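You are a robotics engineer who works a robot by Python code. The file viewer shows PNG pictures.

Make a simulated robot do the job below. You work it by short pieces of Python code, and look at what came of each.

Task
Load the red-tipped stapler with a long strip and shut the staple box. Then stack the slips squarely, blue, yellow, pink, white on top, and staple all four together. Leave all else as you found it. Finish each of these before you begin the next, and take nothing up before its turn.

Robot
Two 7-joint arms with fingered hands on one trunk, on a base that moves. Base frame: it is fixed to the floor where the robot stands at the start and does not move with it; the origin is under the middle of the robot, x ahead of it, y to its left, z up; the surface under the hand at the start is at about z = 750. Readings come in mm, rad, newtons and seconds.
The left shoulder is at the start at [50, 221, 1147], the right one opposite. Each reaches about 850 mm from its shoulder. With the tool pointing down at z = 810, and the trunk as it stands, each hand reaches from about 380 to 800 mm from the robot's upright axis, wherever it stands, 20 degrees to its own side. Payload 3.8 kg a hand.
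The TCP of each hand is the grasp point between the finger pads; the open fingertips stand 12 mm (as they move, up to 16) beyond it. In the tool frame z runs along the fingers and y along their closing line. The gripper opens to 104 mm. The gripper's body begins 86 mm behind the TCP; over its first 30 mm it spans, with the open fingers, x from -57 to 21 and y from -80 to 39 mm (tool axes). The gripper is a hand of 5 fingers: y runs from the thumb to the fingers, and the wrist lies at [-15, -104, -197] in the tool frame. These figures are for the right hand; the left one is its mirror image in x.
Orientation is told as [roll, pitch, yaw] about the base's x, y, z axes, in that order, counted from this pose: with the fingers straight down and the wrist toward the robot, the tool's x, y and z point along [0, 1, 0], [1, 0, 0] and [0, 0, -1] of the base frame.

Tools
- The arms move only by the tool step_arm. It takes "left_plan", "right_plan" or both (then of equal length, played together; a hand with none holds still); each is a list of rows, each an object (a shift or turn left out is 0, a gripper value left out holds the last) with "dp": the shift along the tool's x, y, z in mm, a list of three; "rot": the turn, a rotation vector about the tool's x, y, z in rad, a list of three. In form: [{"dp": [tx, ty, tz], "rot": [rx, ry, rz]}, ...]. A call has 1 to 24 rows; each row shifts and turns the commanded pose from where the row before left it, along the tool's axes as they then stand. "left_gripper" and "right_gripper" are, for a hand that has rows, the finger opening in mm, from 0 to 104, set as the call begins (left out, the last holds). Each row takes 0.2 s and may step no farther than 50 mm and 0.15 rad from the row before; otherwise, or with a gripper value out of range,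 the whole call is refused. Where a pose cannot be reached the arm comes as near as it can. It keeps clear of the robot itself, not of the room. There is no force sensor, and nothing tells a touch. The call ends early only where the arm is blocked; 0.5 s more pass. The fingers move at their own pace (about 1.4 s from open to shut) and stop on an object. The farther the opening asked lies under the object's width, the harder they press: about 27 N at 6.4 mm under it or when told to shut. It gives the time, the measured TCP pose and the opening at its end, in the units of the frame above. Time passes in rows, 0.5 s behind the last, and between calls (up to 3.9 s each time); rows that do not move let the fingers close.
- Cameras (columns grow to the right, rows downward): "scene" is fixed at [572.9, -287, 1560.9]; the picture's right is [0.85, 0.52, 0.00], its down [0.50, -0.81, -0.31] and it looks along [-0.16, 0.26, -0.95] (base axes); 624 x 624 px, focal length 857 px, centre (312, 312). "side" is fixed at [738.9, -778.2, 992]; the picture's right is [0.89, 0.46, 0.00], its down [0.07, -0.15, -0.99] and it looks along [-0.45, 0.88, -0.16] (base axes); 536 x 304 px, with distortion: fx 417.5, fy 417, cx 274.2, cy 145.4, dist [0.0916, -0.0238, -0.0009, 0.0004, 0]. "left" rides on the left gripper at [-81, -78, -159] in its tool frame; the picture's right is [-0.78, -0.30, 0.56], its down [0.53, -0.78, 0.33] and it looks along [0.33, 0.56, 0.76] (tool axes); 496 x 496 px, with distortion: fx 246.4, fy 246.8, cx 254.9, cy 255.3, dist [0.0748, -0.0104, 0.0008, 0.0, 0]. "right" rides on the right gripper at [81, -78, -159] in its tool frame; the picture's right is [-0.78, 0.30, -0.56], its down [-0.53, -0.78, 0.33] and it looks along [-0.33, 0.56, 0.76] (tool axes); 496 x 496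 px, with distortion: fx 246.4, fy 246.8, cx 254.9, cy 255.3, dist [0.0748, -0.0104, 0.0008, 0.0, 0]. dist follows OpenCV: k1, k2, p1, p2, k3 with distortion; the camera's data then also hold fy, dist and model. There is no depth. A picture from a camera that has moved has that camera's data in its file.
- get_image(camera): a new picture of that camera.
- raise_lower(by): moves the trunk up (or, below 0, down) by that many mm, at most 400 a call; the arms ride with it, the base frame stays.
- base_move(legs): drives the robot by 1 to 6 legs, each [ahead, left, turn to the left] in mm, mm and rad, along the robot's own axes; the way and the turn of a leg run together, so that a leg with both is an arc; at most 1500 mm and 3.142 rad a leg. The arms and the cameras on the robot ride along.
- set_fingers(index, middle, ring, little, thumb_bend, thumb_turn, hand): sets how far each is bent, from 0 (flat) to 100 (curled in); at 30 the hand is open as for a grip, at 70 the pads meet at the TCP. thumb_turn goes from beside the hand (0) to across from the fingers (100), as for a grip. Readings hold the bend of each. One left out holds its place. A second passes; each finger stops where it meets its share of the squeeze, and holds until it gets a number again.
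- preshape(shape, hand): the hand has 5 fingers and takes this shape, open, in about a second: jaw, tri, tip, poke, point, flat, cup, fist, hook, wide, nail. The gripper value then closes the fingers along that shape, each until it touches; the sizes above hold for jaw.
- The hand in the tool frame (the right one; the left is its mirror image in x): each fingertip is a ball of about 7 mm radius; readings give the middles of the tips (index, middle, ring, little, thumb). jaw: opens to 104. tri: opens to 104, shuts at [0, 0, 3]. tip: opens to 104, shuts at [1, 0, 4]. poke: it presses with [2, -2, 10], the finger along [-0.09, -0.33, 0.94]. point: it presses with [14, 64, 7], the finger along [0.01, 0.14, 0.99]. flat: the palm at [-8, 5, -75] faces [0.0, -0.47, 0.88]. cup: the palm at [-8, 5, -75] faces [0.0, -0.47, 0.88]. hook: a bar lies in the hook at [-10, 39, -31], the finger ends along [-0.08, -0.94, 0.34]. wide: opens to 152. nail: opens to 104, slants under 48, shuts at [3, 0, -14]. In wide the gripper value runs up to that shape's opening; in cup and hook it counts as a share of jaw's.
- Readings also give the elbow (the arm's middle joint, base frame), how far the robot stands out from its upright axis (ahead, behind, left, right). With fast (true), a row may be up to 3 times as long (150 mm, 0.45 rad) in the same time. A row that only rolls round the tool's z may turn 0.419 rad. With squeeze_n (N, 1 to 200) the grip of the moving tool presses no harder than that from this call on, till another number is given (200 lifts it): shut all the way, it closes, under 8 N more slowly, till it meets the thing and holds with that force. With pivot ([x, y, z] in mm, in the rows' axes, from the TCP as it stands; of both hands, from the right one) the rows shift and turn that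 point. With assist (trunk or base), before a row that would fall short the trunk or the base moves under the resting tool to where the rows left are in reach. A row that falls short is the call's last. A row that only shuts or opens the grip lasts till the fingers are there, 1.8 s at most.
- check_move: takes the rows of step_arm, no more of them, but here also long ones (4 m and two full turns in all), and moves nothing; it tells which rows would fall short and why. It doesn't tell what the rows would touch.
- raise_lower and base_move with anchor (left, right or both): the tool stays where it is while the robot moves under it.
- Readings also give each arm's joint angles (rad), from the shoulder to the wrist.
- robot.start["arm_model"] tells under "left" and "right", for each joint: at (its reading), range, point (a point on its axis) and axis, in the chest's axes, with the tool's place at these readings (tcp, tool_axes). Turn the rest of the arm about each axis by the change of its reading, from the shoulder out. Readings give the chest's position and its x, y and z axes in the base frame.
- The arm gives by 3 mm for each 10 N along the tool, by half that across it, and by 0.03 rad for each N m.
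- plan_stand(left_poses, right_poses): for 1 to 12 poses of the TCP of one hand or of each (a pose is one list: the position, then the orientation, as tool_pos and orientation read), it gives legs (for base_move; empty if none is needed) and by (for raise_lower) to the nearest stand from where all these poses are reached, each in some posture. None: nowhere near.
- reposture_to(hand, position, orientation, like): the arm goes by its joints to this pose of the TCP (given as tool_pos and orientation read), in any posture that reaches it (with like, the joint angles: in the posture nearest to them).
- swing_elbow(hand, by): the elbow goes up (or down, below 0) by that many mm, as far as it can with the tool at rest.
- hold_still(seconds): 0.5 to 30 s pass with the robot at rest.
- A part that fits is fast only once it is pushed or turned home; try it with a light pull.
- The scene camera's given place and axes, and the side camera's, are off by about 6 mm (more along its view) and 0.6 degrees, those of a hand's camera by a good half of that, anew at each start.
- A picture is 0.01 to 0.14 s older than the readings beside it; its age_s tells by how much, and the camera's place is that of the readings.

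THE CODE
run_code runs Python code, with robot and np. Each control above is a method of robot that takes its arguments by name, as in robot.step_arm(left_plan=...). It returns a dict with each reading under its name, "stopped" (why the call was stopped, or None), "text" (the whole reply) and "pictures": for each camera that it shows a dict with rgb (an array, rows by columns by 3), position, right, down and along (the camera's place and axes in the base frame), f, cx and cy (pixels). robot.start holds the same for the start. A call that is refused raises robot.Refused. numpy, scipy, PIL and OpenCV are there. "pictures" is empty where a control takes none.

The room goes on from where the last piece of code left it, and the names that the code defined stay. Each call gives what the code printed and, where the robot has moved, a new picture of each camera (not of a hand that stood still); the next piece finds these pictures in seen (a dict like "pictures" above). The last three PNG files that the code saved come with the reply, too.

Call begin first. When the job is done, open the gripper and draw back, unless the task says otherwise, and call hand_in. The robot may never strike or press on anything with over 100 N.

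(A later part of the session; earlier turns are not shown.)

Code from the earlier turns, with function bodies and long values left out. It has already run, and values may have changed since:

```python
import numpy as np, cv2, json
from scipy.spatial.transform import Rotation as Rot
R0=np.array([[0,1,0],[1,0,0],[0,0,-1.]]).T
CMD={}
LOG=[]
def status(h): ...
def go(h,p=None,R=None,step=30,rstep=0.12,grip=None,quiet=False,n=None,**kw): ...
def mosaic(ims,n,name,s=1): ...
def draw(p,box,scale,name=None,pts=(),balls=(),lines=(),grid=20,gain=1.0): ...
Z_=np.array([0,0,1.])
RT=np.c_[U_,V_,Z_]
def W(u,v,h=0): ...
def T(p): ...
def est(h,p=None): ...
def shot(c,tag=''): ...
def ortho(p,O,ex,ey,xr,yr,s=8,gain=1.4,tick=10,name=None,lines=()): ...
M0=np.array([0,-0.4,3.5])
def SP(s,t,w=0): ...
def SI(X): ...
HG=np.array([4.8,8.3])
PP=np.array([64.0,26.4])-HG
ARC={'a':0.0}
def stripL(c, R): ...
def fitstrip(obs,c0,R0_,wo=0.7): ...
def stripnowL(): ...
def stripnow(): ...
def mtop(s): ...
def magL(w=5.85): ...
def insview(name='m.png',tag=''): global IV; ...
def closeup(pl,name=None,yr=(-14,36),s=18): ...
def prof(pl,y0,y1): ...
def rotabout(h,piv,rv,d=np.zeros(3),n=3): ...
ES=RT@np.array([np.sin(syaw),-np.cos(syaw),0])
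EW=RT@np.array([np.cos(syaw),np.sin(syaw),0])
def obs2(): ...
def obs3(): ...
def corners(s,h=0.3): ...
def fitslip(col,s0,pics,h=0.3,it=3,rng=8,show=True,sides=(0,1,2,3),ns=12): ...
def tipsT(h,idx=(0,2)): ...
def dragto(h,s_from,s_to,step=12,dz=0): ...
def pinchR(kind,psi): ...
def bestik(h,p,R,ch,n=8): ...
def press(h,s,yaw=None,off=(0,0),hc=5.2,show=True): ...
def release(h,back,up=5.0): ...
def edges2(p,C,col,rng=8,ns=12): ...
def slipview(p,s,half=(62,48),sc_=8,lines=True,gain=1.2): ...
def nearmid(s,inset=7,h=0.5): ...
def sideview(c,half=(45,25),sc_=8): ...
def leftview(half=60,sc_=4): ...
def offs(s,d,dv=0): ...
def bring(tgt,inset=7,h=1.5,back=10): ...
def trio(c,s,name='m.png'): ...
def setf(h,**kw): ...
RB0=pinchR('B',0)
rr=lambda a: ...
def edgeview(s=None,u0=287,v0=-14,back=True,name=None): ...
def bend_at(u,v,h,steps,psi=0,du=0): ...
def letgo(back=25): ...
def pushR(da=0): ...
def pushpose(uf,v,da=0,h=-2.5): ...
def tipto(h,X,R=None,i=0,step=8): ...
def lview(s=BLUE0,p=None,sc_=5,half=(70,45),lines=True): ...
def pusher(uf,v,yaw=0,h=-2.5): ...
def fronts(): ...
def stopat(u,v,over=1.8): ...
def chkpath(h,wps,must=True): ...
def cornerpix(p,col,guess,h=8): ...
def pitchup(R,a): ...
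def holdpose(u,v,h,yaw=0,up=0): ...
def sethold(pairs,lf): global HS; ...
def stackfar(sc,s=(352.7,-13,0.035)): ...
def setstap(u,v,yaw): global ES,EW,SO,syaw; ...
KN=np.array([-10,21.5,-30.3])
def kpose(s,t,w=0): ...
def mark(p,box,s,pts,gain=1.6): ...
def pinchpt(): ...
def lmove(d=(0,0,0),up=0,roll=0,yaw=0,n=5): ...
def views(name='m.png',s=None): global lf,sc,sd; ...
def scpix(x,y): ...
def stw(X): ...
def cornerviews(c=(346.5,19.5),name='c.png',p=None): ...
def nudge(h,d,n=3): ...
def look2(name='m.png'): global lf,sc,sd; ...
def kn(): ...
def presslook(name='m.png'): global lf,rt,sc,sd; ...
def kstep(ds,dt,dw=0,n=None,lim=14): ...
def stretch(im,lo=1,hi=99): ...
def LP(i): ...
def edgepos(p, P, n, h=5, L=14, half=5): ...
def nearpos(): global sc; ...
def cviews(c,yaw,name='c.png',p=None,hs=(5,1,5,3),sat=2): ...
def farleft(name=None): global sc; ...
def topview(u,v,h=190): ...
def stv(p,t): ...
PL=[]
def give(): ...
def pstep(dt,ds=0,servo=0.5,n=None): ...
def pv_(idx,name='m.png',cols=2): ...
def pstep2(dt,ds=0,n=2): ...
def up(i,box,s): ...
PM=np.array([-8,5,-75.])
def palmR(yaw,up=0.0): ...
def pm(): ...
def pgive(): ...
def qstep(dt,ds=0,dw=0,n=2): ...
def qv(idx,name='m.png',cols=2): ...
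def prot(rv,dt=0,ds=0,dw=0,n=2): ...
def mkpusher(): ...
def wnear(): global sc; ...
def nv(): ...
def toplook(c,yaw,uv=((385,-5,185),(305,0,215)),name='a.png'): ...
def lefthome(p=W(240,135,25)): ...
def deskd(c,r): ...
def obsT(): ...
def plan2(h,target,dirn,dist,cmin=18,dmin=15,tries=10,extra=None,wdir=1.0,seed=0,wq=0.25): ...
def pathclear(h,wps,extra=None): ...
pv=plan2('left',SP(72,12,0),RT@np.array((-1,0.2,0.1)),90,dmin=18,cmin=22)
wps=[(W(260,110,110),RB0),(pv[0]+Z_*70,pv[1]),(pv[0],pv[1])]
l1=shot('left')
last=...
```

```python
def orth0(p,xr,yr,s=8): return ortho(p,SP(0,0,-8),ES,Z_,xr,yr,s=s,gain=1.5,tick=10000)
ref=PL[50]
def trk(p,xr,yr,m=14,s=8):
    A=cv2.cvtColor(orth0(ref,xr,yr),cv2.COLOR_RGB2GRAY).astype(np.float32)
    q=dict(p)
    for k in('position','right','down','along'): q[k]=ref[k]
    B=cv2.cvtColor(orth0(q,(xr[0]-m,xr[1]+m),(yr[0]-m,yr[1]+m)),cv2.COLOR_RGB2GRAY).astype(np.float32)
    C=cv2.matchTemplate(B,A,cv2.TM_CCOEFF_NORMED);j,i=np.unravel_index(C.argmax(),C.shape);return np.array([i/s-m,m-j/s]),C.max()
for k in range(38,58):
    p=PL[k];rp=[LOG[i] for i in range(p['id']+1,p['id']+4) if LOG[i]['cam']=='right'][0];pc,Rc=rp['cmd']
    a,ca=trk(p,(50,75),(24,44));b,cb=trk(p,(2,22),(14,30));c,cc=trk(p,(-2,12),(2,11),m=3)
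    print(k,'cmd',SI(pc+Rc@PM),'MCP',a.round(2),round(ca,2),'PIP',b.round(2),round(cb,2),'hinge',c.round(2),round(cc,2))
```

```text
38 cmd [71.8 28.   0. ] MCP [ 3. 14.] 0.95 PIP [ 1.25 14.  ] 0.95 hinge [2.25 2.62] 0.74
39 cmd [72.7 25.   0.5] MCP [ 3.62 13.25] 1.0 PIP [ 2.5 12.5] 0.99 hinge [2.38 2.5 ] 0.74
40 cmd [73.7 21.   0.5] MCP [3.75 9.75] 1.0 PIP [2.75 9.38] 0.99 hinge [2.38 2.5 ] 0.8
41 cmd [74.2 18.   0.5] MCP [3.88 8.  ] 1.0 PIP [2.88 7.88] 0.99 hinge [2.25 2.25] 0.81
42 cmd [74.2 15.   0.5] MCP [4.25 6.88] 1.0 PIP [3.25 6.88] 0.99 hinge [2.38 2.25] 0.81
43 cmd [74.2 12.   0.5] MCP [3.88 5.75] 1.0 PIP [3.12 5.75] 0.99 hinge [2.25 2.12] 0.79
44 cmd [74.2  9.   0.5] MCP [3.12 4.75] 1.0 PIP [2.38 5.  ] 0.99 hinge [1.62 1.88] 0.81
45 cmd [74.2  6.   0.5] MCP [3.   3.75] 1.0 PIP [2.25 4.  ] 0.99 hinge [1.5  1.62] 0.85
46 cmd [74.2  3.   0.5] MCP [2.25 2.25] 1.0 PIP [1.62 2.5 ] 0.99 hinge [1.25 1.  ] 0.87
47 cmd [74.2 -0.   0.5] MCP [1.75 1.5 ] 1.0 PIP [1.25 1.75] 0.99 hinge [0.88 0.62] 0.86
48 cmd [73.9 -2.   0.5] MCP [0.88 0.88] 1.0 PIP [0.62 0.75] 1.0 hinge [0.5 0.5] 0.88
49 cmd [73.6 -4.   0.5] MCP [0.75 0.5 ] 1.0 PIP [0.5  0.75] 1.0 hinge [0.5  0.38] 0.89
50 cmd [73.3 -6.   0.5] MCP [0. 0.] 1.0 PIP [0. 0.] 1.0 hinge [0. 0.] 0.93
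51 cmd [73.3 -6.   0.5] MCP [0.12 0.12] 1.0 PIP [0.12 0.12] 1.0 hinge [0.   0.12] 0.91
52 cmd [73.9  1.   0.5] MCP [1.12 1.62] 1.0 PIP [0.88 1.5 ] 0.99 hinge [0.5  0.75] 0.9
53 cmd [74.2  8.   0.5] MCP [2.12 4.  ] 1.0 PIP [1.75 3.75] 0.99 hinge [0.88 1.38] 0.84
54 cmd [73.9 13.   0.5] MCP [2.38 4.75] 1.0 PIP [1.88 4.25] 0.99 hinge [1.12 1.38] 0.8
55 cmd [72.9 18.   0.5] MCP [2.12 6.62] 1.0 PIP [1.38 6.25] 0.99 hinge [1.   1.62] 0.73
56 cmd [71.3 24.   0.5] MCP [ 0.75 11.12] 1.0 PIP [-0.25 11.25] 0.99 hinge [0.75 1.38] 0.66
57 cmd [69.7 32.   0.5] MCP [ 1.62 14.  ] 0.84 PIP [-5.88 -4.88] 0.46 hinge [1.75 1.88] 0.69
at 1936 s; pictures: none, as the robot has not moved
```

```python
for i in range(240,306):
    p=LOG[i]
    if p['cam']=='left': print(i,p['tips'][0],p['tips'][4],round(np.linalg.norm(p['tips'][0]-p['tips'][4])-14.3,1),T(p['tool'][0]).round())
ims=[]
for i in(243,248,254,257,260,263):
    if LOG[i]['cam']=='left':
        im=draw(LOG[i],(240,230,390,350) if i!=243 else (320,160,496,280),4.4 if i!=243 else 3.75,grid=0,gain=1.6);cv2.putText(im,str(i),(5,20),0,0.7,(255,255,0),2);ims.append(im)
mosaic(ims,3,'a.png')
```

```text
240 [-0.3 12.2  3.5] [ -0.4 -13.4   2.5] 11.3 [ 685. -163.   40.]
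241 [-0.3 12.2  3.5] [ -0.4 -13.4   2.5] 11.3 [641.  95.  41.]
242 [-0.3 12.2  3.5] [ -0.4 -13.4   2.5] 11.3 [651.  89.  38.]
243 [-0.3 12.2  3.5] [ -0.4 -13.4   2.5] 11.3 [645.  58.  56.]
245 [-1.5 11.1  5.1] [ -0.4 -12.1   3.4] 9.0 [562.  34.  33.]
246 [-1.5 11.1  5.1] [ -0.4 -12.1   3.4] 9.0 [564.  34.  36.]
247 [-1.5 11.1  5.1] [ -0.4 -12.1   3.4] 9.0 [563.  33.  35.]
248 [-1.5 11.1  5.1] [ -0.4 -12.1   3.4] 9.0 [564.  34.  35.]
249 [-1.5 11.1  5.1] [ -0.4 -12.1   3.4] 9.0 [564.  34.  35.]
252 [-0.8  9.7  4.2] [ 0.5 -9.9  3. ] 5.4 [564.  35.  35.]
253 [-0.8  9.7  4.2] [ 0.5 -9.9  3. ] 5.4 [564.  33.  32.]
254 [-0.8  9.7  4.2] [ 0.5 -9.9  3. ] 5.4 [564.  33.  32.]
255 [-0.8  9.7  4.2] [ 0.5 -9.9  3. ] 5.4 [564.  33.  32.]
257 [-0.2 15.4  3.5] [  0.2 -17.4   2.6] 18.5 [564.  33.  32.]
258 [-0.2 15.4  3.5] [  0.2 -17.4   2.6] 18.5 [564.  33.  32.]
260 [-0.2 15.4  3.5] [  0.2 -17.4   2.6] 18.5 [564.  33.  32.]
261 [-0.8 16.8  4.3] [  0.  -17.1   3.7] 19.6 [564.  34.  46.]
262 [-1.9  2.7  4.8] [ 2.9 -4.1  2.1] -5.5 [564.  34.  45.]
265 [-4.4 -7.9 -0.4] [ 7.2  2.8 -1.2] 1.5 [589.  92.  61.]
266 [-1.1 15.8  3.6] [ -0.2 -17.3   2.2] 18.8 [560.   3. 260.]
268 [-0.1 47.   3.9] [  0.2 -47.7   2.8] 80.4 [560.   3. 259.]
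270 [ 0.1 15.8  3.8] [  0.6 -17.2   3. ] 18.7 [560.   3. 259.]
272 [-0.1 52.   4. ] [ -0.2 -58.2   1.6] 95.9 [530.  33.  31.]
273 [-0.1 52.   4. ] [ -0.2 -58.2   1.6] 95.9 [531.  31.  30.]
274 [-0.1 52.   4. ] [ -0.2 -58.2   1.6] 95.9 [531.  31.  30.]
277 [-0.1 52.   4. ] [ -0.2 -58.2   1.6] 95.9 [534.  32.  22.]
278 [-0.1 52.   4. ] [ -0.2 -58.2   1.6] 95.9 [532.  29.  23.]
279 [-0.1 52.   4. ] [ -0.2 -58.2   1.6] 95.9 [531.  28.  13.]
280 [-0.1 52.   4. ] [ -0.2 -58.2   1.6] 95.9 [535.  30.  12.]
281 [-0.1 52.   4. ] [ -0.2 -58.2   1.6] 95.9 [532.  31.  12.]
282 [-0.1 52.   4. ] [ -0.2 -58.2   1.6] 95.9 [532.  31.  12.]
283 [-0.1 52.   4. ] [ -0.2 -58.2   1.6] 95.9 [532.  31.  12.]
286 [ 0.3 44.1  4.7] [  0.3 -44.4   3.9] 74.2 [532.  31.  13.]
287 [ 0.3 44.1  4.7] [  0.3 -44.4   3.9] 74.2 [534.  32.  32.]
290 [ 0.3 44.1  4.7] [ -1.1 -45.5   4.3] 75.3 [613.  20.  25.]
291 [ 0.3 44.1  4.7] [ -1.1 -45.5   4.3] 75.3 [613.  20.  25.]
294 [ 0.3 44.1  4.7] [ -1.1 -45.5   4.3] 75.3 [613.  20.  25.]
295 [ 0.3 44.1  4.7] [ -1.1 -45.5   4.3] 75.3 [611.  19.  15.]
296 [ 0.3 44.1  4.7] [ -1.1 -45.5   4.3] 75.3 [611.  19.  15.]
299 [-0.2 57.8  3.3] [ -0.1 -56.8   1.7] 100.3 [611.  19.  15.]
302 [ 0.3 24.2  4.1] [  0.4 -24.    3.6] 33.9 [598. 130.  71.]
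at 1936 s; pictures: a.png
```

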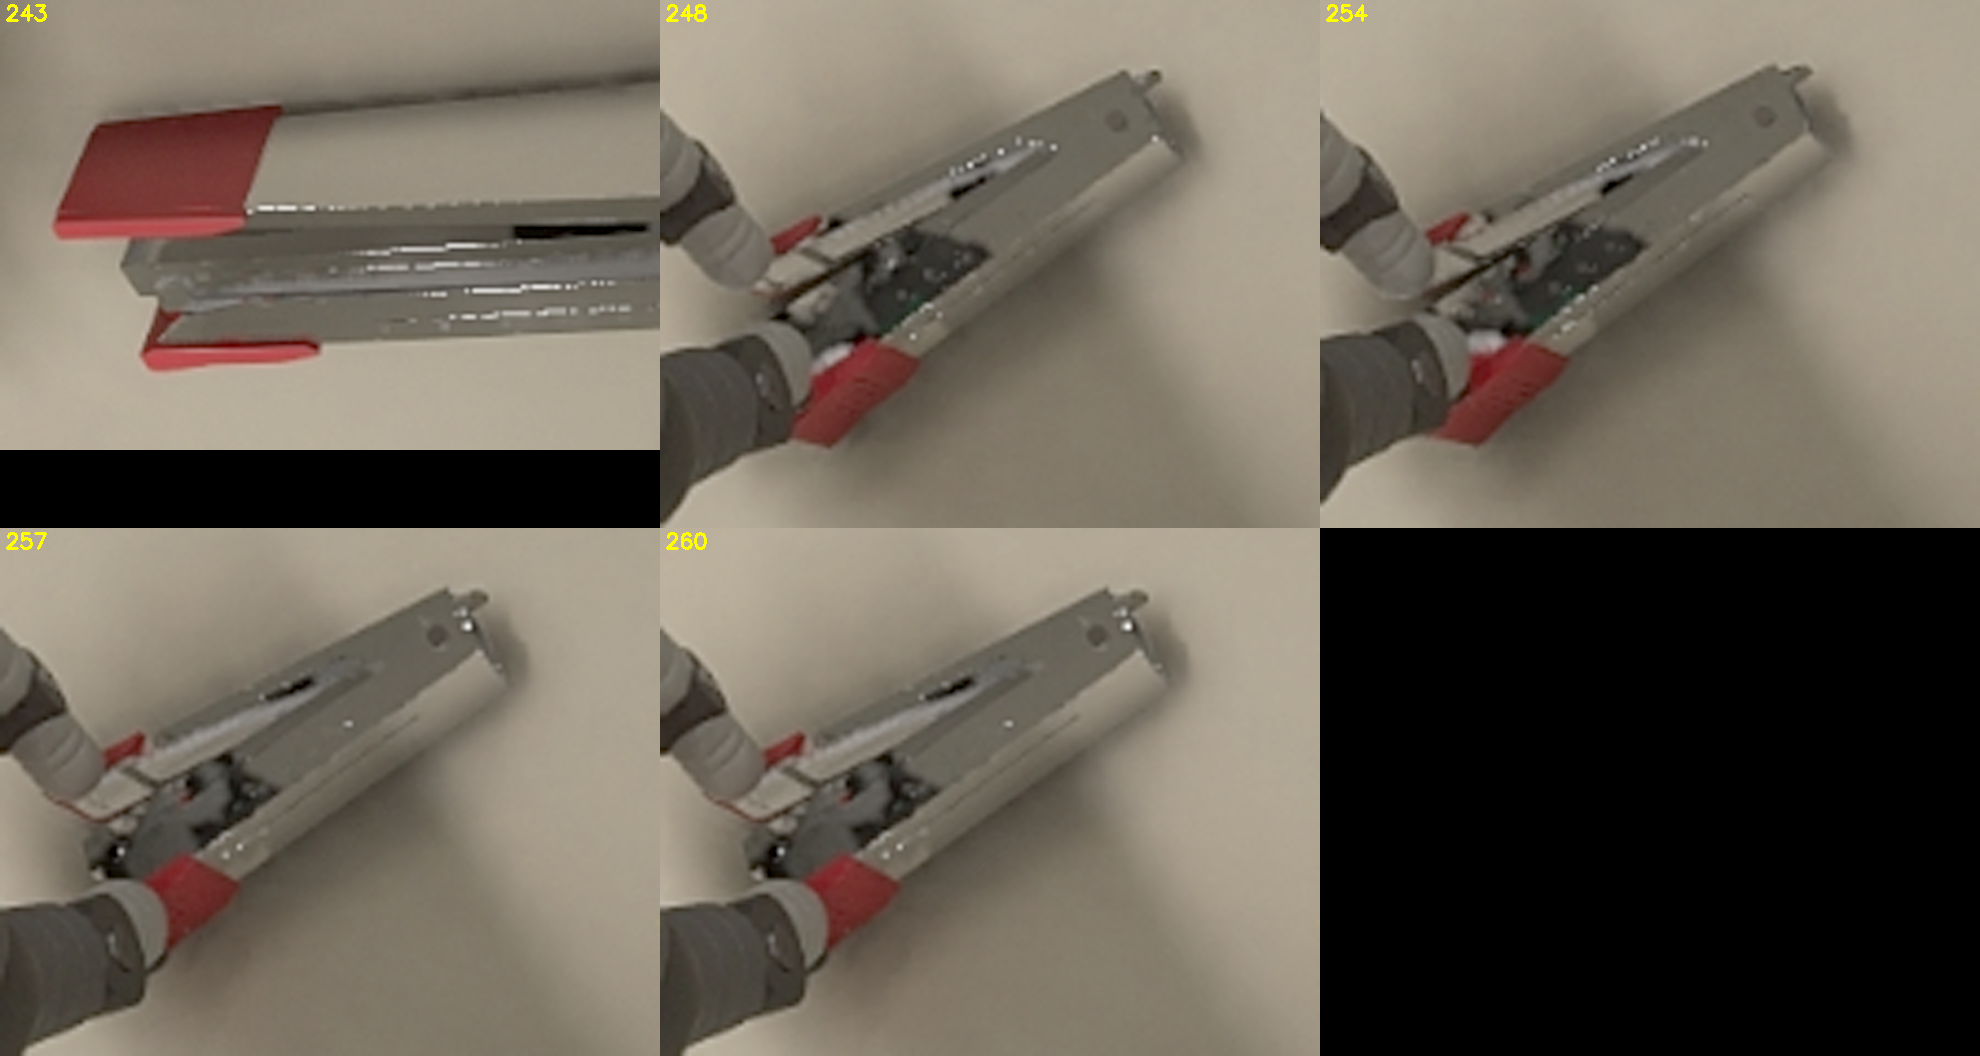

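```python
def bgshift(a,b,box):
    x0,y0,x1,y1=box;g=lambda p:cv2.cvtColor(p['rgb'],cv2.COLOR_RGB2GRAY).astype(np.float32)[y0:y1,x0:x1]
    Wm=np.eye(2,3,dtype=np.float32)
    try: cc,Wm=cv2.findTransformECC(g(a),g(b),Wm,cv2.MOTION_TRANSLATION,(3,200,1e-6),None,5)
    except Exception: return np.array([np.nan]*2)
    return Wm[:,2]
for k,p in enumerate(PL):
    c=[LOG[i] for i in range(p['id']-2,p['id']+4) if LOG[i]['cam']=='right' and i>p['id']]
    if not c: continue
    rp=c[0];t,R=est('right',rp);pc,Rc=rp['cmd'];e=Rc.T@(t-pc)
    if k==0 or np.linalg.norm(p['cmd'][0]-base['cmd'][0])>0.1: base=p;print('--')
    print(k,p['id'],'e',e.round(1),'vert %.1f'%(t-pc)[2],'ped',bgshift(base,p,(140,125,235,195)).round(2),'leg',bgshift(base,p,(390,60,490,190)).round(2),'camz %.1f'%(p['position'][2]-base['position'][2]))
```

```text
--
0 1511 e [-0.3  1.5  1.4] vert -1.4 ped [-0. -0.] leg [0. 0.] camz 0.0
1 1513 e [0.9 1.  1.8] vert -1.8 ped [-0.01  0.01] leg [-0.06 -0.03] camz 0.0
2 1515 e [1.  1.3 1.1] vert -1.1 ped [ 0.02 -0.03] leg [-0.08 -0.  ] camz 0.0
3 1517 e [1.3 0.6 0.7] vert -0.7 ped [0. 0.] leg [-0.12  0.06] camz 0.0
4 1519 e [ 0.4  0.8 -1. ] vert 1.0 ped [-0.01 -0.03] leg [-0.19  0.01] camz 0.1
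--
5 1522 e [ 0.6  1.1 -1.8] vert 1.8 ped [0. 0.] leg [0. 0.] camz 0.0
--
6 1538 e [ 0.6  1.  -1.8] vert 1.8 ped [ 0. -0.] leg [0. 0.] camz 0.0
7 1540 e [ 1.2  1.  -1. ] vert 1.0 ped [-0.03  0.11] leg [0.02 0.12] camz -0.2
8 1542 e [2.1 0.2 0.5] vert -0.5 ped [-0.01  0.13] leg [0.06 0.18] camz -0.1
9 1544 e [1.4 1.1 0.9] vert -0.9 ped [-0.    0.12] leg [0.09 0.1 ] camz -0.0
10 1546 e [0.1 0.9 1. ] vert -1.0 ped [0.02 0.13] leg [0.12 0.14] camz -0.3
11 1548 e [-0.1  0.1  0.5] vert -0.5 ped [-0.03  0.14] leg [0.06 0.13] camz -0.3
--
12 1570 e [-0.4 -0.3 -0.6] vert 0.6 ped [-0. -0.] leg [-0. -0.] camz 0.0
13 1572 e [ 0.7  0.8 -0.4] vert 0.4 ped [0.13 0.14] leg [0.19 0.19] camz -0.1
14 1574 e [ 1.7  1.1 -1.3] vert 1.3 ped [-0.04  0.01] leg [-0.09 -0.02] camz -0.0
15 1576 e [ 0.9  0.6 -1.5] vert 1.5 ped [-0.02 -0.02] leg [-0.08 -0.03] camz -0.0
16 1578 e [ 0.4  0.7 -3. ] vert 3.0 ped [-0.01 -0.04] leg [-0.12 -0.05] camz 0.2
17 1580 e [-0.6  1.4 -4.5] vert 4.5 ped [ 0.05 -0.07] leg [-0.15 -0.12] camz 0.1
18 1583 e [-0.3  0.3 -6.5] vert 6.5 ped [ 0.03 -0.21] leg [-0.29 -0.33] camz 0.1
19 1585 e [ 0.1  3.6 -8.3] vert 8.3 ped [-0.11 -0.09] leg [-0.47  0.11] camz 0.1
20 1587 e [ -0.4   3.8 -11.3] vert 11.3 ped [-0.07 -0.15] leg [-0.53 -0.11] camz -0.0
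21 1589 e [ -0.8   2.4 -13.2] vert 13.2 ped [ 0.  -0.3] leg [-0.32 -0.54] camz -0.2
22 1591 e [ -1.8   4.1 -14.9] vert 14.9 ped [-0.11 -0.26] leg [-0.51 -0.27] camz 0.0
--
23 1599 e [-1.   0.1 -0.4] vert 0.4 ped [ 0. -0.] leg [-0. -0.] camz 0.0
24 1601 e [-1.4 -0.5 -1.4] vert 1.4 ped [0.02 0.  ] leg [ 0.02 -0.03] camz 0.0
25 1603 e [-1.1 -1.4 -0.8] vert 0.8 ped [0.02 0.03] leg [0.06 0.01] camz -0.0
26 1605 e [-1.1 -1.1 -0.8] vert 0.8 ped [-0.01  0.02] leg [0.03 0.02] camz 0.0
27 1608 e [-0.9 -0.1 -1.8] vert 1.8 ped [ 0.   -0.03] leg [-0.08 -0.06] camz 0.1
28 1610 e [-1.3  1.  -7.7] vert 7.7 ped [ 0.01 -0.19] leg [-0.52 -0.46] camz 0.8
29 1612 e [-0.8  2.2 -9.7] vert 9.7 ped [ 0.13 -0.08] leg [-0.5  -0.16] camz 0.5
30 1614 e [ -0.2   2.2 -12.3] vert 12.3 ped [ 0.07 -0.16] leg [-0.62 -0.28] camz 0.6
31 1616 e [  0.    2.3 -14.6] vert 14.6 ped [ 0.01 -0.15] leg [-0.81 -0.2 ] camz 0.7
32 1618 e [ -2.3   3.3 -17.6] vert 17.6 ped [ 0.1  -0.29] leg [-0.77 -0.59] camz 1.3
--
33 1636 e [0.8 0.4 0. ] vert 0.2 ped [-0. -0.] leg [-0. -0.] camz 0.0
34 1638 e [ 0.8 -0.6 -0.9] vert 0.5 ped [0.02 0.  ] leg [ 0.   -0.01] camz 0.0
35 1640 e [ 2.1 -0.4 -0.2] vert 0.1 ped [ 0.   -0.01] leg [ 0.02 -0.  ] camz 0.0
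36 1642 e [ 0.8 -0.2  0.7] vert -0.6 ped [ 0.03 -0.02] leg [ 0.02 -0.02] camz 0.1
37 1644 e [1.7 0.6 0.7] vert -0.2 ped [ 0.02 -0.01] leg [ 0.01 -0.02] camz 0.0
38 1646 e [1.1 0.9 0.4] vert 0.1 ped [0.   0.01] leg [-0.01 -0.  ] camz 0.1
39 1650 e [1.  0.2 0.7] vert -0.5 ped [ 0.05 -0.04] leg [-0.04 -0.08] camz 0.1
40 1653 e [ 0.7  1.6 -0.2] vert 1.1 ped [ 0.04 -0.03] leg [-0.09 -0.08] camz 0.2
41 1656 e [ 0.9  3.3 -0.5] vert 2.2 ped [ 0.01 -0.05] leg [-0.18 -0.12] camz 0.1
42 1661 e [ 1.5  3.3 -2.7] vert 4.2 ped [-0.02 -0.04] leg [-0.2  -0.07] camz 0.1
43 1664 e [ 0.2  5.  -4.5] vert 6.4 ped [ 0.01 -0.13] leg [-0.3  -0.21] camz 0.6
44 1667 e [ 0.9  6.2 -6.6] vert 8.9 ped [ 0.02 -0.18] leg [-0.37 -0.37] camz 0.8
45 1670 e [ 0.5  7.1 -9.3] vert 11.6 ped [-0.01 -0.23] leg [-0.55 -0.45] camz 1.1
46 1673 e [-0.1  8.5 -9.5] vert 12.4 ped [ 0.05 -0.3 ] leg [-0.8  -0.57] camz 1.4
47 1676 e [ -0.2   9.9 -11.6] vert 15.0 ped [ 0.09 -0.33] leg [-1.01 -0.7 ] camz 1.6
48 1681 e [ -0.9  10.4 -14.1] vert 17.3 ped [ 0.02 -0.43] leg [-1.19 -0.87] camz 2.1
49 1684 e [ -1.2  10.8 -16.2] vert 19.3 ped [-0.04 -0.5 ] leg [-1.33 -0.91] camz 2.1
50 1687 e [ -0.5  11.2 -17.4] vert 20.5 ped [-0.09 -0.55] leg [-1.42 -1.02] camz 2.6
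51 1690 e [ -0.8  11.4 -17.3] vert 20.5 ped [-0.09 -0.54] leg [-1.47 -0.9 ] camz 2.5
52 1694 e [ -1.1   9.2 -11.5] vert 14.4 ped [-0.1  -0.36] leg [-1.13 -0.54] camz 1.9
53 1697 e [-0.5  6.6 -7.9] vert 10.1 ped [-0.12 -0.31] leg [-0.81 -0.49] camz 1.1
54 1700 e [-0.3  3.7 -4. ] vert 5.3 ped [ 0.02 -0.26] leg [-0.6  -0.45] camz 1.0
55 1703 e [ 0.4  2.  -1. ] vert 1.9 ped [ 0.03 -0.27] leg [-0.32 -0.44] camz 1.5
56 1706 e [0.6 0.9 0.6] vert -0.1 ped [ 0.03 -0.27] leg [-0.31 -0.45] camz 1.5
57 1709 e [0.7 0.  2. ] vert -1.6 ped [-0.06 -0.18] leg [-0.31 -0.21] camz 1.4
at 1936 s; pictures: none, as the robot has not moved
```

```python
def faceview(p,X,half=22,s=22,gain=1.7):
    d=X-p['position'];d/=np.linalg.norm(d);ex=np.cross(d,Z_);ex/=np.linalg.norm(ex);ey=np.cross(ex,d)
    return ortho(p,X,ex,ey,(-half,half),(-half*0.8,half*0.8),s=s,gain=gain,tick=1000)
NV=[l1]
for d,dist in(((-1,-0.15,0.15),80),((-1,-0.6,0.2),85)):
    pv=plan2('left',SP(76,19,0),RT@np.array(d),dist,dmin=17,cmin=16,tries=4)
    wps=[(CMD['left'][0]+Z_*12,CMD['left'][1]),(pv[0]+Z_*12,pv[1]),(pv[0],pv[1])]
    pathclear('left',wps);chkpath('left',wps)
    for k,(p_,R_) in enumerate(wps): go('left',p_,R_,quiet=True,step=12)
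    NV.append(shot('left'))
mosaic([faceview(p,SP(75,20,0),half=18,s=24,gain=2.0) for p in NV],2,'a.png')
```

```text
cost 0.0 tcp [468. -82.  52.] cam [291.  -7.  31.] z [ 0.97  0.14 -0.2 ] dist 80 ang 0.00 ab [0.68 0.49] clear 17 desk 34 q [ 0.56  0.18 -0.82  1.47 -0.12 -0.48 -1.1 ]
 leg ikerr 0.0 margin 0.76 other 134 desk 27 obs 30 [ 0.58  0.37 -1.01  1.62 -0.22 -0.38 -1.23]
 leg ikerr 0.0 margin 0.64 other 133 desk 36 obs 24 [ 0.62  0.24 -0.9   1.51 -0.13 -0.52 -0.99]
 leg ikerr 0.0 margin 0.64 other 143 desk 34 obs 17 [ 0.62  0.24 -0.92  1.47 -0.17 -0.49 -0.95]
4 every row is in reach
cost 0.01 tcp [490. -54.  39.] cam [297. -38.  34.] z [ 0.85  0.41 -0.32] dist 85 ang 0.00 ab [0.68 0.68] clear 16 desk 25 q [ 0.55  0.   -0.7   1.34 -0.41 -0.65 -0.83]
 leg ikerr 0.0 margin 0.61 other 140 desk 37 obs 20 [ 0.6   0.22 -0.87  1.51 -0.11 -0.51 -1.04]
 leg ikerr 0.0 margin 0.46 other 149 desk 37 obs 24 [ 0.6   0.06 -0.77  1.38 -0.37 -0.7  -0.77]
 leg ikerr 0.0 margin 0.47 other 150 desk 25 obs 16 [ 0.62  0.08 -0.82  1.34 -0.39 -0.69 -0.69]
4 every row is in reach
at 1941 s; pictures: scene, left, side, a.png
```

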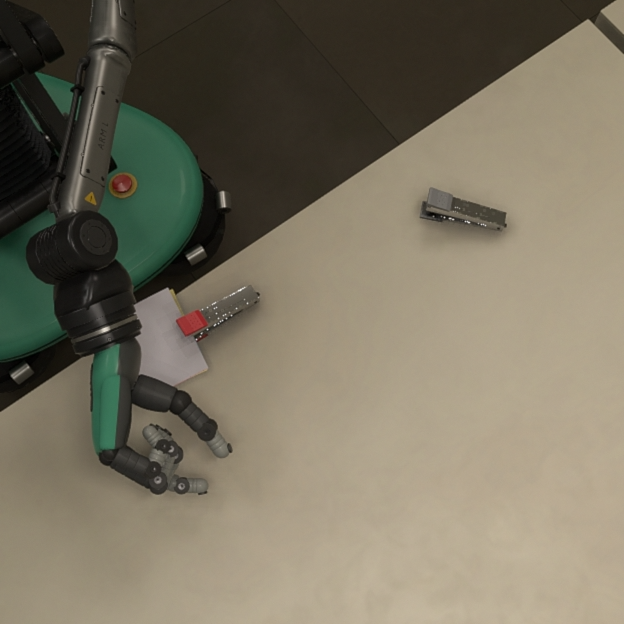

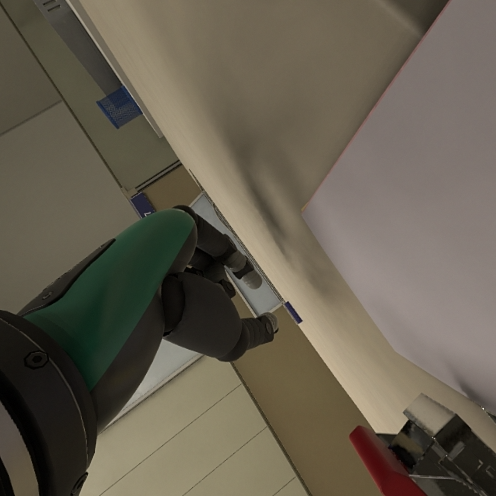

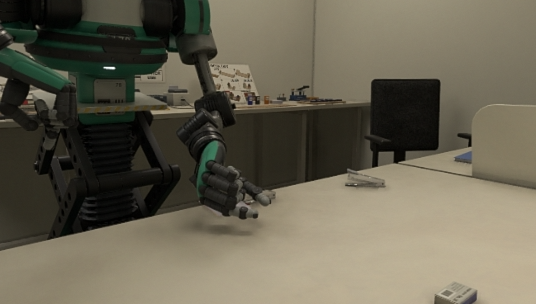

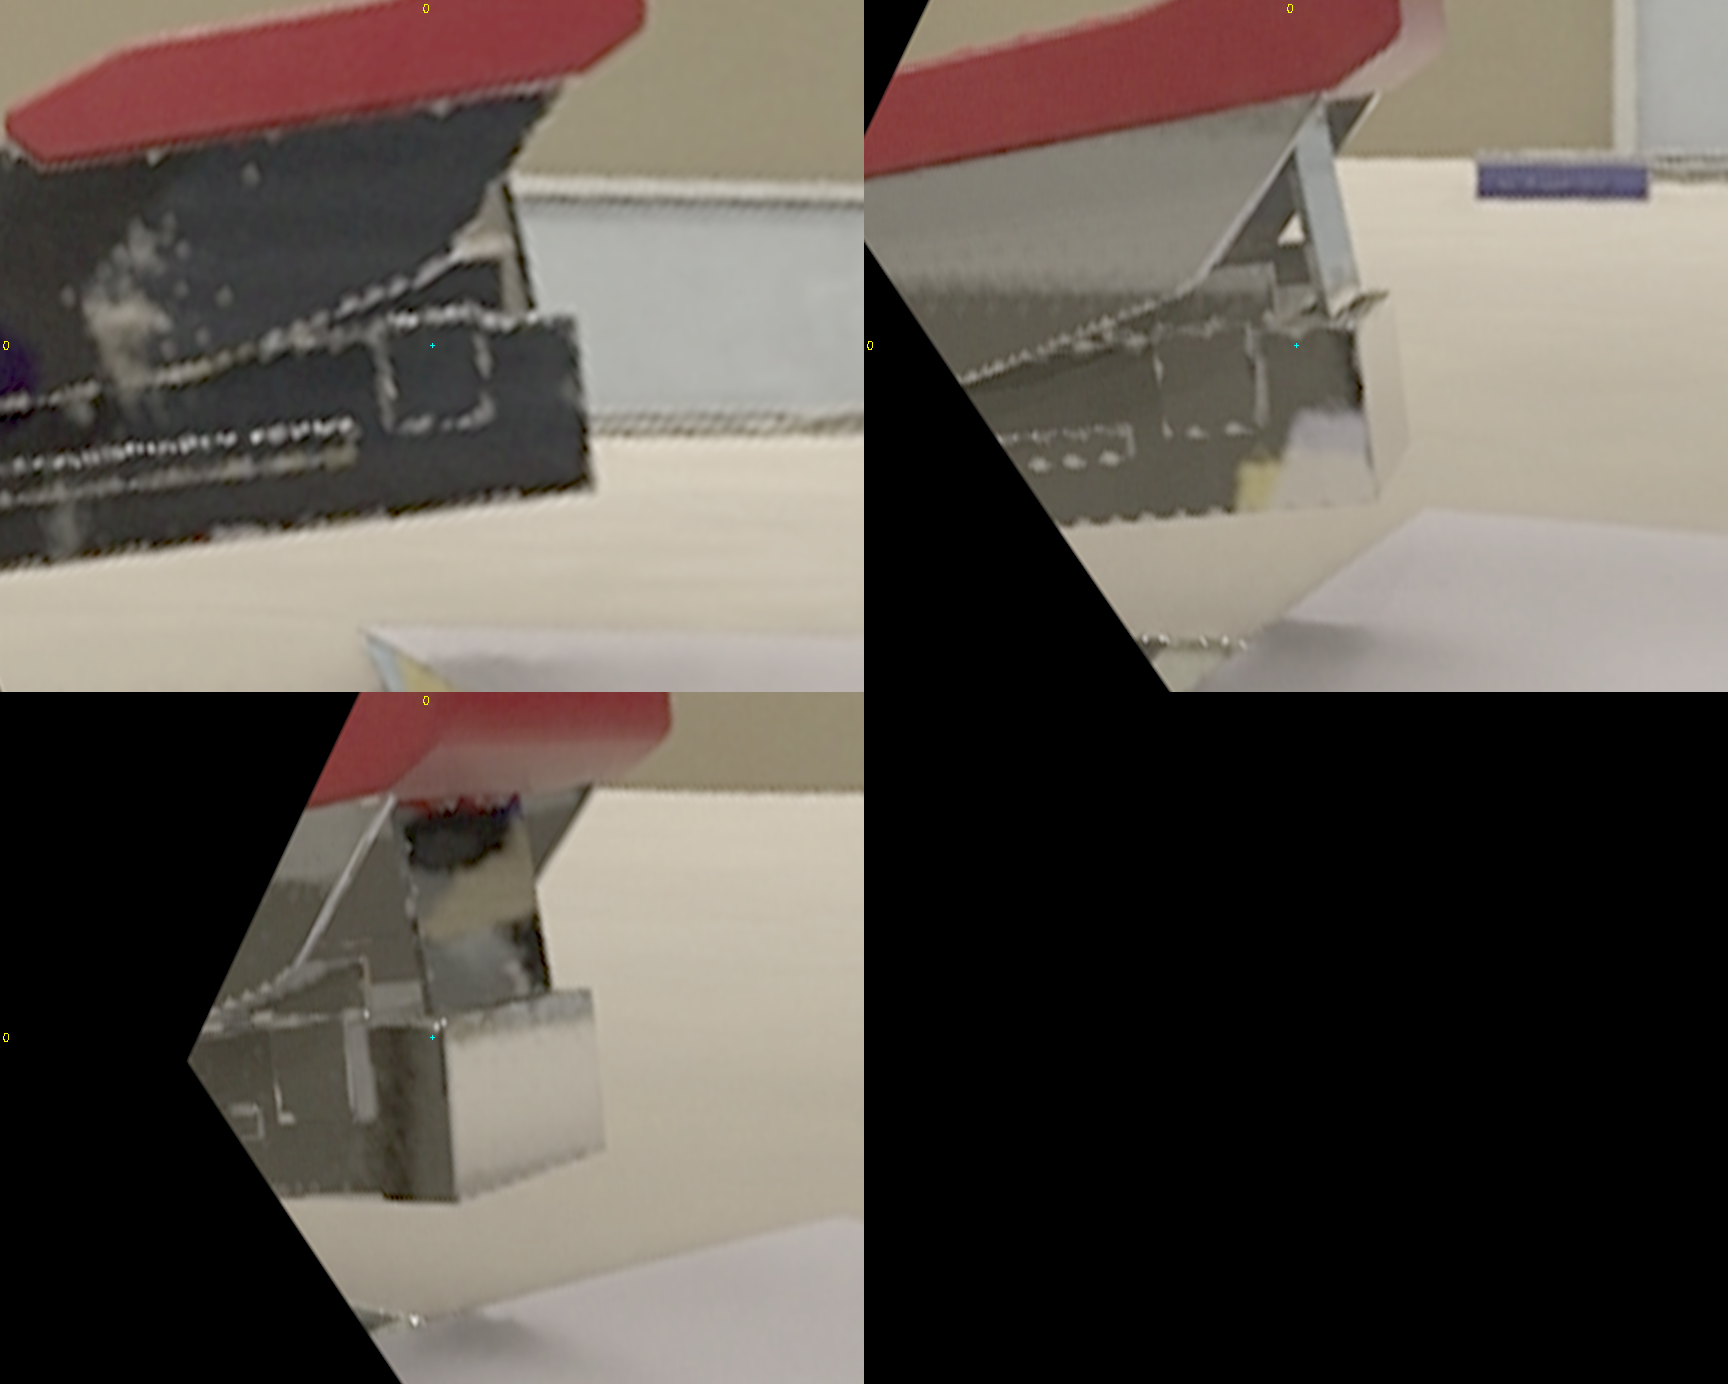

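```python
GN=W(404,276,19);gd=np.array([-61,-55,0])/np.hypot(61,55);gs=np.array([gd[1],-gd[0],0]);print(gd,gs)
def obsT():
    E=[list(W(u,v,h))+[r] for u,v,h,r in((403,275,20,20),(418,288,17,17),(432,301,14,15),(446,314,12,13),(460,326,10,13))]
    E+=[list(SP(s,17))+[19] for s in(10,40,70)]
    E+=[list(W(u,v,2))+[12] for u in(320,345) for v in(0,-25,-50)]
    return np.array(E)
for d in(gs+0.25*gd+[0,0,.25],-gs+0.25*gd+[0,0,.25],gs+0.7*gd+[0,0,.2],-gs+0.7*gd+[0,0,.2]):
    pv=plan2('left',GN,RT@d,88,dmin=14,cmin=22,tries=8,wq=0.12)
```

```text
[-0.743 -0.67   0.   ] [-0.67   0.743  0.   ]
cost 0.02 tcp [510. 254.  74.] cam [333. 324.  40.] z [ 0.94 -0.03 -0.34] dist 88 ang 0.00 ab [ 0.37 -0.15] clear 40 desk 17 q [ 0.79  0.92 -0.94  1.21 -0.22  0.51  0.01]
cost 0.02 tcp [470. 392.  30.] cam [444. 200.  40.] z [-0.37  0.85 -0.38] dist 88 ang 0.00 ab [0.68 0.66] clear 22 desk 16 q [ 1.1   0.24 -0.8   0.53 -0.34 -1.31  0.16]
cost 0.02 tcp [506. 253.  59.] cam [319. 295.  33.] z [ 0.92  0.13 -0.38] dist 88 ang 0.00 ab [0.3 0.1] clear 28 desk 16 q [ 0.73  0.93 -0.92  1.34 -0.14  0.24 -0.05]
cost 0.03 tcp [495. 365.  36.] cam [415. 189.  35.] z [-0.15  0.96 -0.23] dist 89 ang 0.02 ab [0.65 0.45] clear 22 desk 14 q [ 1.07  0.28 -0.96  0.66 -0.27 -1.26 -0.09]
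at 1941 s; pictures: none, as the robot has not moved
```

```python
pv=plan2('left',GN,RT@(gs+0.3*gd+[0,0,.2]),88,dmin=14,cmin=26,tries=8,wq=0.12)
Rm_=Rot.from_matrix([CMD['left'][1],pv[1]]).mean().as_matrix()
wps=[(CMD['left'][0]+Z_*90,CMD['left'][1]),(W(500,100,150),Rm_),(pv[0]+Z_*70,pv[1]),(pv[0],pv[1])]
pathclear('left',wps);chkpath('left',wps)
for k,(p_,R_) in enumerate(wps): go('left',p_,R_,quiet=True,step=25 if k<3 else 12)
GV=[shot('left')]
mosaic([faceview(GV[0],GN,half=30,s=24,gain=2.0)],1,'a.png')
```

```text
cost 0.02 tcp [498. 228.  58.] cam [330. 321.  36.] z [ 0.92 -0.12 -0.38] dist 88 ang 0.00 ab [0.3  0.05] clear 29 desk 14 q [ 0.82  0.9  -0.98  1.19 -0.38  0.59  0.11]
 leg ikerr 0.0 margin 0.47 other 145 desk 48 obs 33 [ 0.73  0.14 -0.84  1.55 -0.2  -0.91 -0.79]
 leg ikerr 0.0 margin 0.63 other 176 desk 111 obs 96 [ 0.82  0.78 -0.86  1.73  0.65 -0.46 -1.03]
 leg ikerr 0.0 margin 0.53 other 339 desk 83 obs 88 [ 0.58  0.78 -0.37  1.38  2.   -0.74 -2.47]
 leg ikerr 0.0 margin 0.36 other 450 desk 14 obs 31 [ 0.51  0.52 -0.14  1.19  1.81 -0.9  -2.64]
10 every row is in reach
at 1947 s; pictures: scene, left, side, a.png
```

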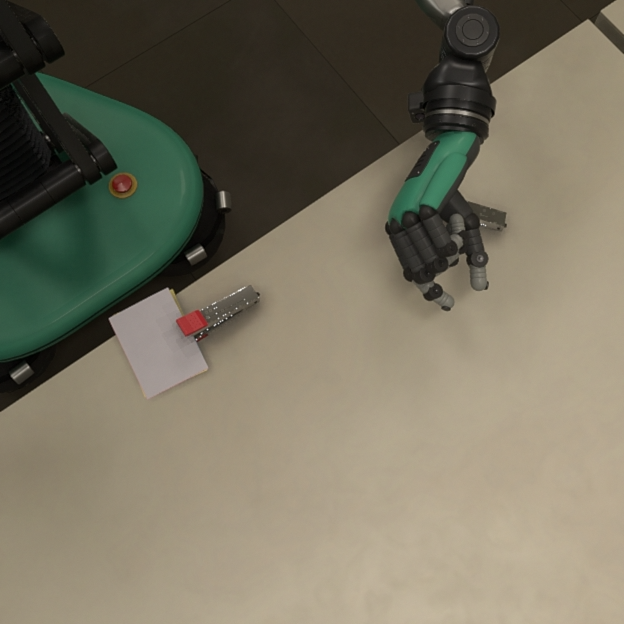

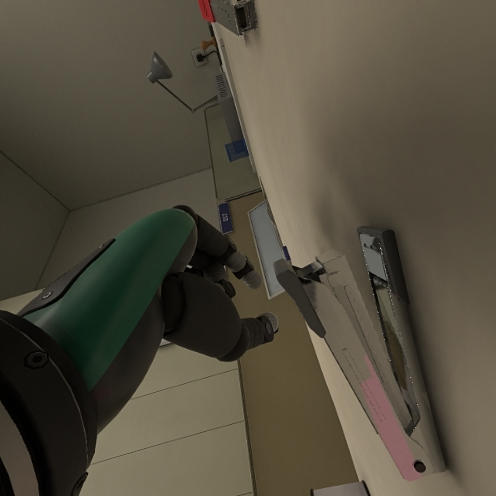

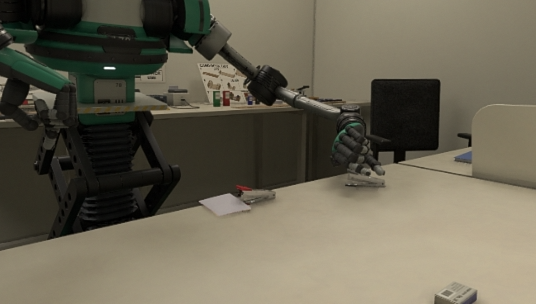

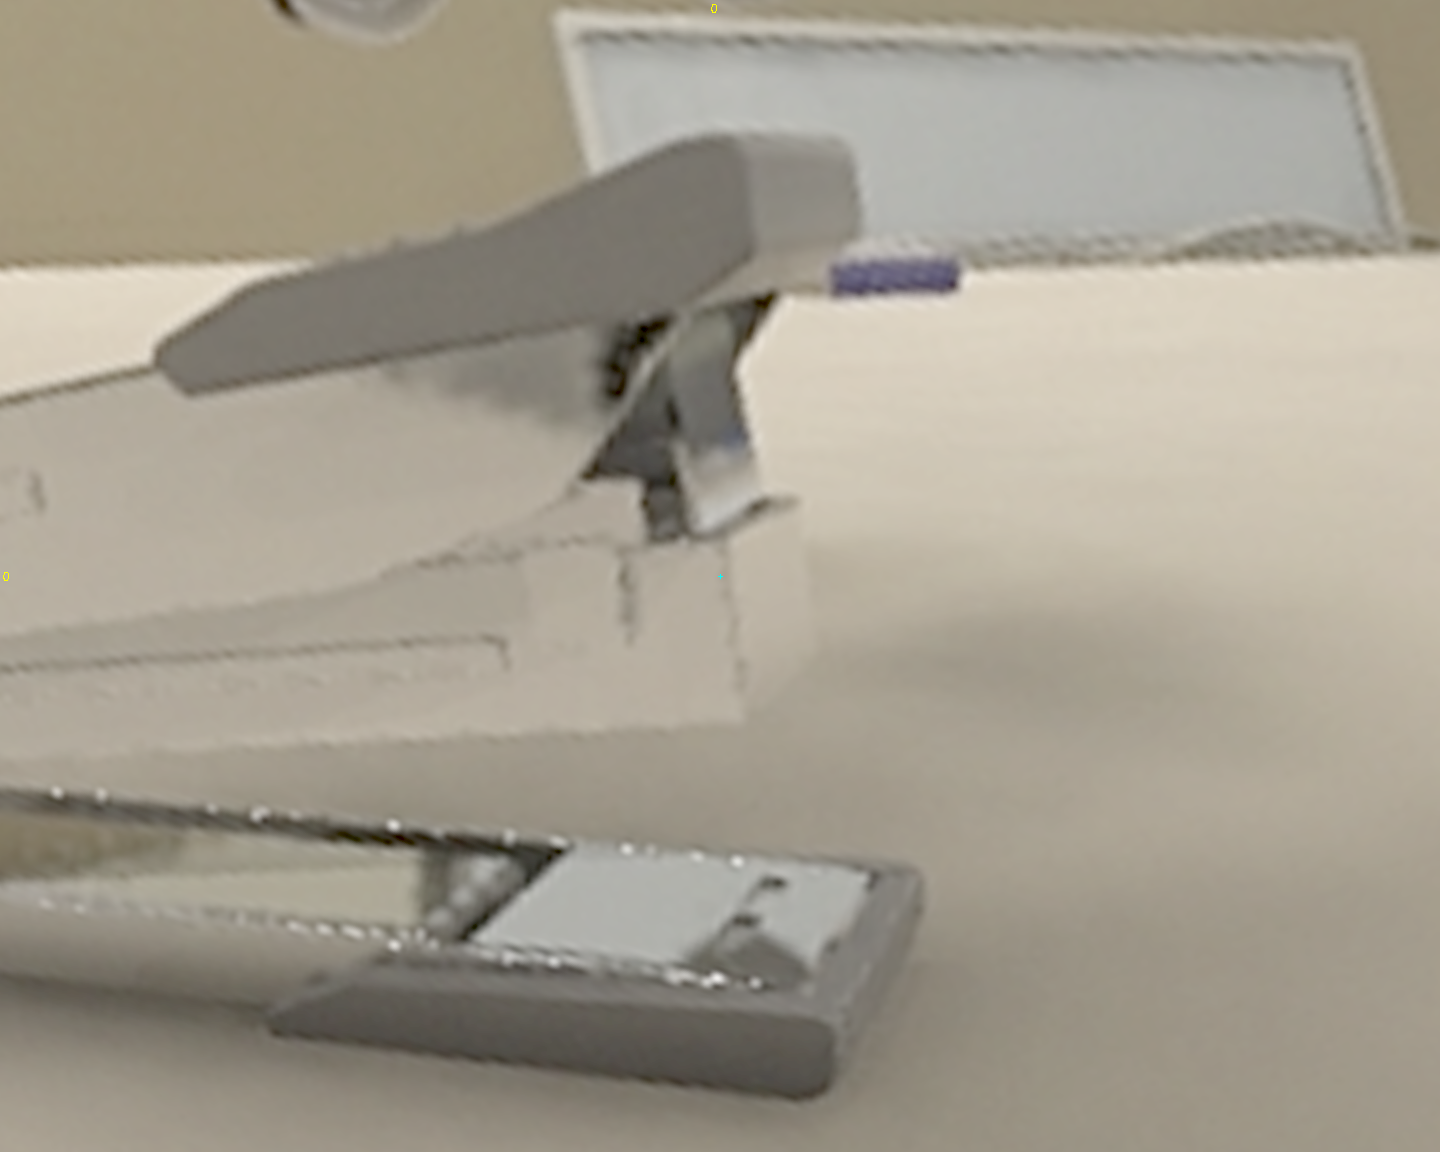

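```python
status('left')
go('left',CMD['left'][0]+Z_*80,quiet=True,step=20)
def eul(R): return Rot.from_matrix(RT.T@R@R0.T).as_euler('xyz').round(2)
last={}
for i in list(range(303,402))+list(range(690,760)):
    p=LOG[i]
    if p['cam'] not in('left','right'): continue
    key=(tuple(p['cmd'][0].round(1)),tuple(p['tips'][0]))
    if last.get(p['cam'])==key: continue
    last[p['cam']]=key;t,R=est(p['cam'],p);B=t+p['tips'][[0,4]]@R.T
    print(i,p['cam'][0],'cmd',T(p['cmd'][0]).round(1),eul(p['cmd'][1]),'idx',T(B[0]).round(1),'th',T(B[1]).round(1))
print(HG,PP,M0,ARC)
```

```text
left t 1947.5 pos [549.4  21.5 807.1] ori [ 1.17  -0.103 -2.053] err [ 2.485  2.095 -0.813] [0.005 0.004 0.001] gap 20.5 q [ 0.63  0.76 -0.56  1.18  2.28 -0.7  -2.79] stop None
303 r cmd [ 600. -130.   90.] [ 0.3 -0.   0.1] idx [ 627.6 -127.1   86.3] th [ 574.3 -133.1   87.6]
306 r cmd [611.6 -43.4  19.1] [0.62 0.   0.  ] idx [636.  -40.2  16.2] th [586.9 -41.1  16. ]
308 r cmd [611.6 -18.4  14.1] [0.62 0.   0.  ] idx [634.4 -15.5  13. ] th [585.3 -16.4  12.8]
310 l cmd [600. 130.  70.] [-0.3  0.  -0.2] idx [622.5 124.7  66.5] th [575.3 134.6  67.1]
315 r cmd [611.6 -18.4  14.1] [0.62 0.   0.  ] idx [619.  -15.1  11.6] th [598.2 -17.   11.7]
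319 r cmd [611.6 -18.4  12.1] [0.62 0.   0.  ] idx [618.  -14.5  10.7] th [597.2 -16.4  10.9]
324 l cmd [609.   10.6  44.8] [-0.62  0.    0.02] idx [631.2   9.9  40.4] th [586.    9.4  40.8]
327 l cmd [609.2   0.6  29.3] [-0.62  0.    0.02] idx [631.3  -1.9  26. ] th [586.1  -2.5  26.4]
329 r cmd [611.6 -18.4  12.1] [0.62 0.   0.  ] idx [617.9 -15.8   9.8] th [598.  -17.3   9.2]
332 l cmd [609.2   0.6  29.3] [-0.62  0.    0.02] idx [621.2  -4.2  25.6] th [595.7  -2.9  27.1]
336 l cmd [609.2   2.7  35.2] [-0.62  0.    0.02] idx [621.4   0.2  30.2] th [595.7   0.3  30.5]
341 l cmd [609.1   6.9  43.4] [-0.62  0.    0.02] idx [620.9   3.2  39.4] th [595.2   3.3  39.7]
346 l cmd [608.7  26.1  63.2] [-0.62  0.    0.02] idx [621.9  22.4  61.2] th [595.4  22.5  62.7]
351 l cmd [608.   55.2  73. ] [-0.62  0.    0.02] idx [620.8  53.3  69.8] th [594.3  53.5  71.2]
356 l cmd [607.5  79.6  69.9] [-0.62  0.    0.02] idx [620.8  74.5  66.5] th [594.3  74.7  67.9]
361 l cmd [607.1  96.   61.4] [-0.62  0.    0.02] idx [619.1  93.1  58.4] th [593.7  93.5  59.5]
366 l cmd [606.9 107.3  50.9] [-0.62  0.    0.02] idx [618.4 104.7  48.2] th [592.5 106.   48.6]
371 l cmd [606.7 114.2  40.6] [-0.62  0.    0.02] idx [617.3 110.9  37.3] th [591.5 112.3  37.7]
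376 l cmd [606.6 118.   32.2] [-0.62  0.    0.02] idx [617.3 115.8  29.4] th [591.4 117.1  29.8]
378 r cmd [611.6 -18.4  12.1] [0.62 0.   0.  ] idx [618.  -14.2  11.3] th [598.6 -16.2  12.1]
381 l cmd [606.6 120.1  25.1] [-0.62  0.    0.02] idx [617.2 115.8  25.3] th [591.9 115.1  26.3]
383 r cmd [611.6 -18.4  12.1] [0.62 0.   0.  ] idx [616.9 -14.4  11.3] th [597.9 -16.4  13.4]
386 l cmd [606.6 121.2  19. ] [-0.62  0.    0.02] idx [618.6 116.7  22.3] th [592.6 115.8  23.7]
391 l cmd [606.7 117.1  34.5] [-0.62  0.    0.02] idx [619.6 115.   32.7] th [593.7 116.   34.7]
392 l cmd [606.7 117.1  34.5] [-0.62  0.    0.02] idx [631.4 116.4  32.3] th [584.8 116.2  32.6]
393 r cmd [611.6 -18.4  12.1] [0.62 0.   0.  ] idx [616.9 -14.9  10.6] th [599.6 -15.8  11.8]
396 l cmd [606.1 142.1  59.5] [-0.62  0.    0.02] idx [630.1 139.5  56.1] th [583.5 139.4  56.4]
397 r cmd [611.6 -18.4  12.1] [0.62 0.   0.  ] idx [635.9 -16.2   9.7] th [587.3 -14.6   9.9]
400 l cmd [721.9  24.2  36.6] [-0.05 -0.24 -0.34] idx [735.2  16.8  33.7] th [710.7  26.6  28.3]
401 l cmd [687.4  38.   37.8] [ 0.8   0.47 -0.59] idx [695.9  32.7  28.8] th [676.4  45.5  42.3]
690 r cmd [611.3 -17.4  13.1] [0.62 0.   0.04] idx [634.6 -13.6  11.7] th [590.  -16.   11.4]
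692 l cmd [605.5 115.1  48.4] [-0.62  0.    0.04] idx [627.7 113.9  41.1] th [580.4 111.7  41.5]
700 r cmd [611.3 -17.4  13.1] [0.62 0.   0.04] idx [620.6 -13.4   9.3] th [600.1 -13.6  10.4]
701 l cmd [605.5 115.8  33.5] [-0.62  0.    0.04] idx [629.5 114.6  28.8] th [582.1 112.4  29.2]
705 l cmd [605.5 115.8  33.5] [-0.62  0.    0.04] idx [613.6 111.9  35.5] th [597.2 113.   35.5]
707 r cmd [611.3 -17.4  13.1] [0.62 0.   0.04] idx [619.9 -12.8  10.1] th [598.7 -13.4  11.3]
710 l cmd [605.5 115.8  33.5] [-0.62  0.    0.04] idx [630.2 115.   31. ] th [580.6 112.5  30.1]
715 l cmd [610.4 116.   28.6] [-0.62  0.    0.01] idx [634.9 114.8  27.4] th [585.3 113.8  26.5]
720 l cmd [610.4 116.   28.6] [-0.62  0.    0.01] idx [622.4 115.   25.4] th [598.3 115.6  25.9]
725 l cmd [610.9  76.4  69.9] [-0.62  0.    0.01] idx [622.9  74.   66.2] th [598.2  73.7  66.5]
728 l cmd [611.6  23.   63.2] [-0.62  0.    0.01] idx [625.1  20.3  59.9] th [598.   20.8  59.3]
731 l cmd [611.8   3.7  43.4] [-0.62  0.    0.01] idx [623.9   2.8  40.9] th [598.5   3.2  40.3]
735 l cmd [611.9  -0.9  34. ] [-0.62  0.    0.01] idx [624.4  -1.6  31.6] th [598.3  -1.7  31.4]
739 l cmd [611.9  -2.2  30.5] [-0.62  0.    0.01] idx [625.2  -2.8  28. ] th [598.1  -2.7  28.3]
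745 l cmd [611.9  -2.9  28.2] [-0.62  0.    0.01] idx [625.6  -4.5  24.9] th [598.5  -3.4  25. ]
751 l cmd [611.9  -3.4  26.4] [-0.62  0.    0.01] idx [624.4  -4.8  24.8] th [598.6  -3.3  24.2]
757 l cmd [611.9  -2.8  28.7] [-0.62  0.    0.01] idx [624.6  -4.9  24.9] th [597.6  -3.5  25.6]
[4.8 8.3] [59.2 18.1] [ 0.  -0.4  3.5] {'a': -0.01}
at 1949 s; pictures: scene, left, side
```

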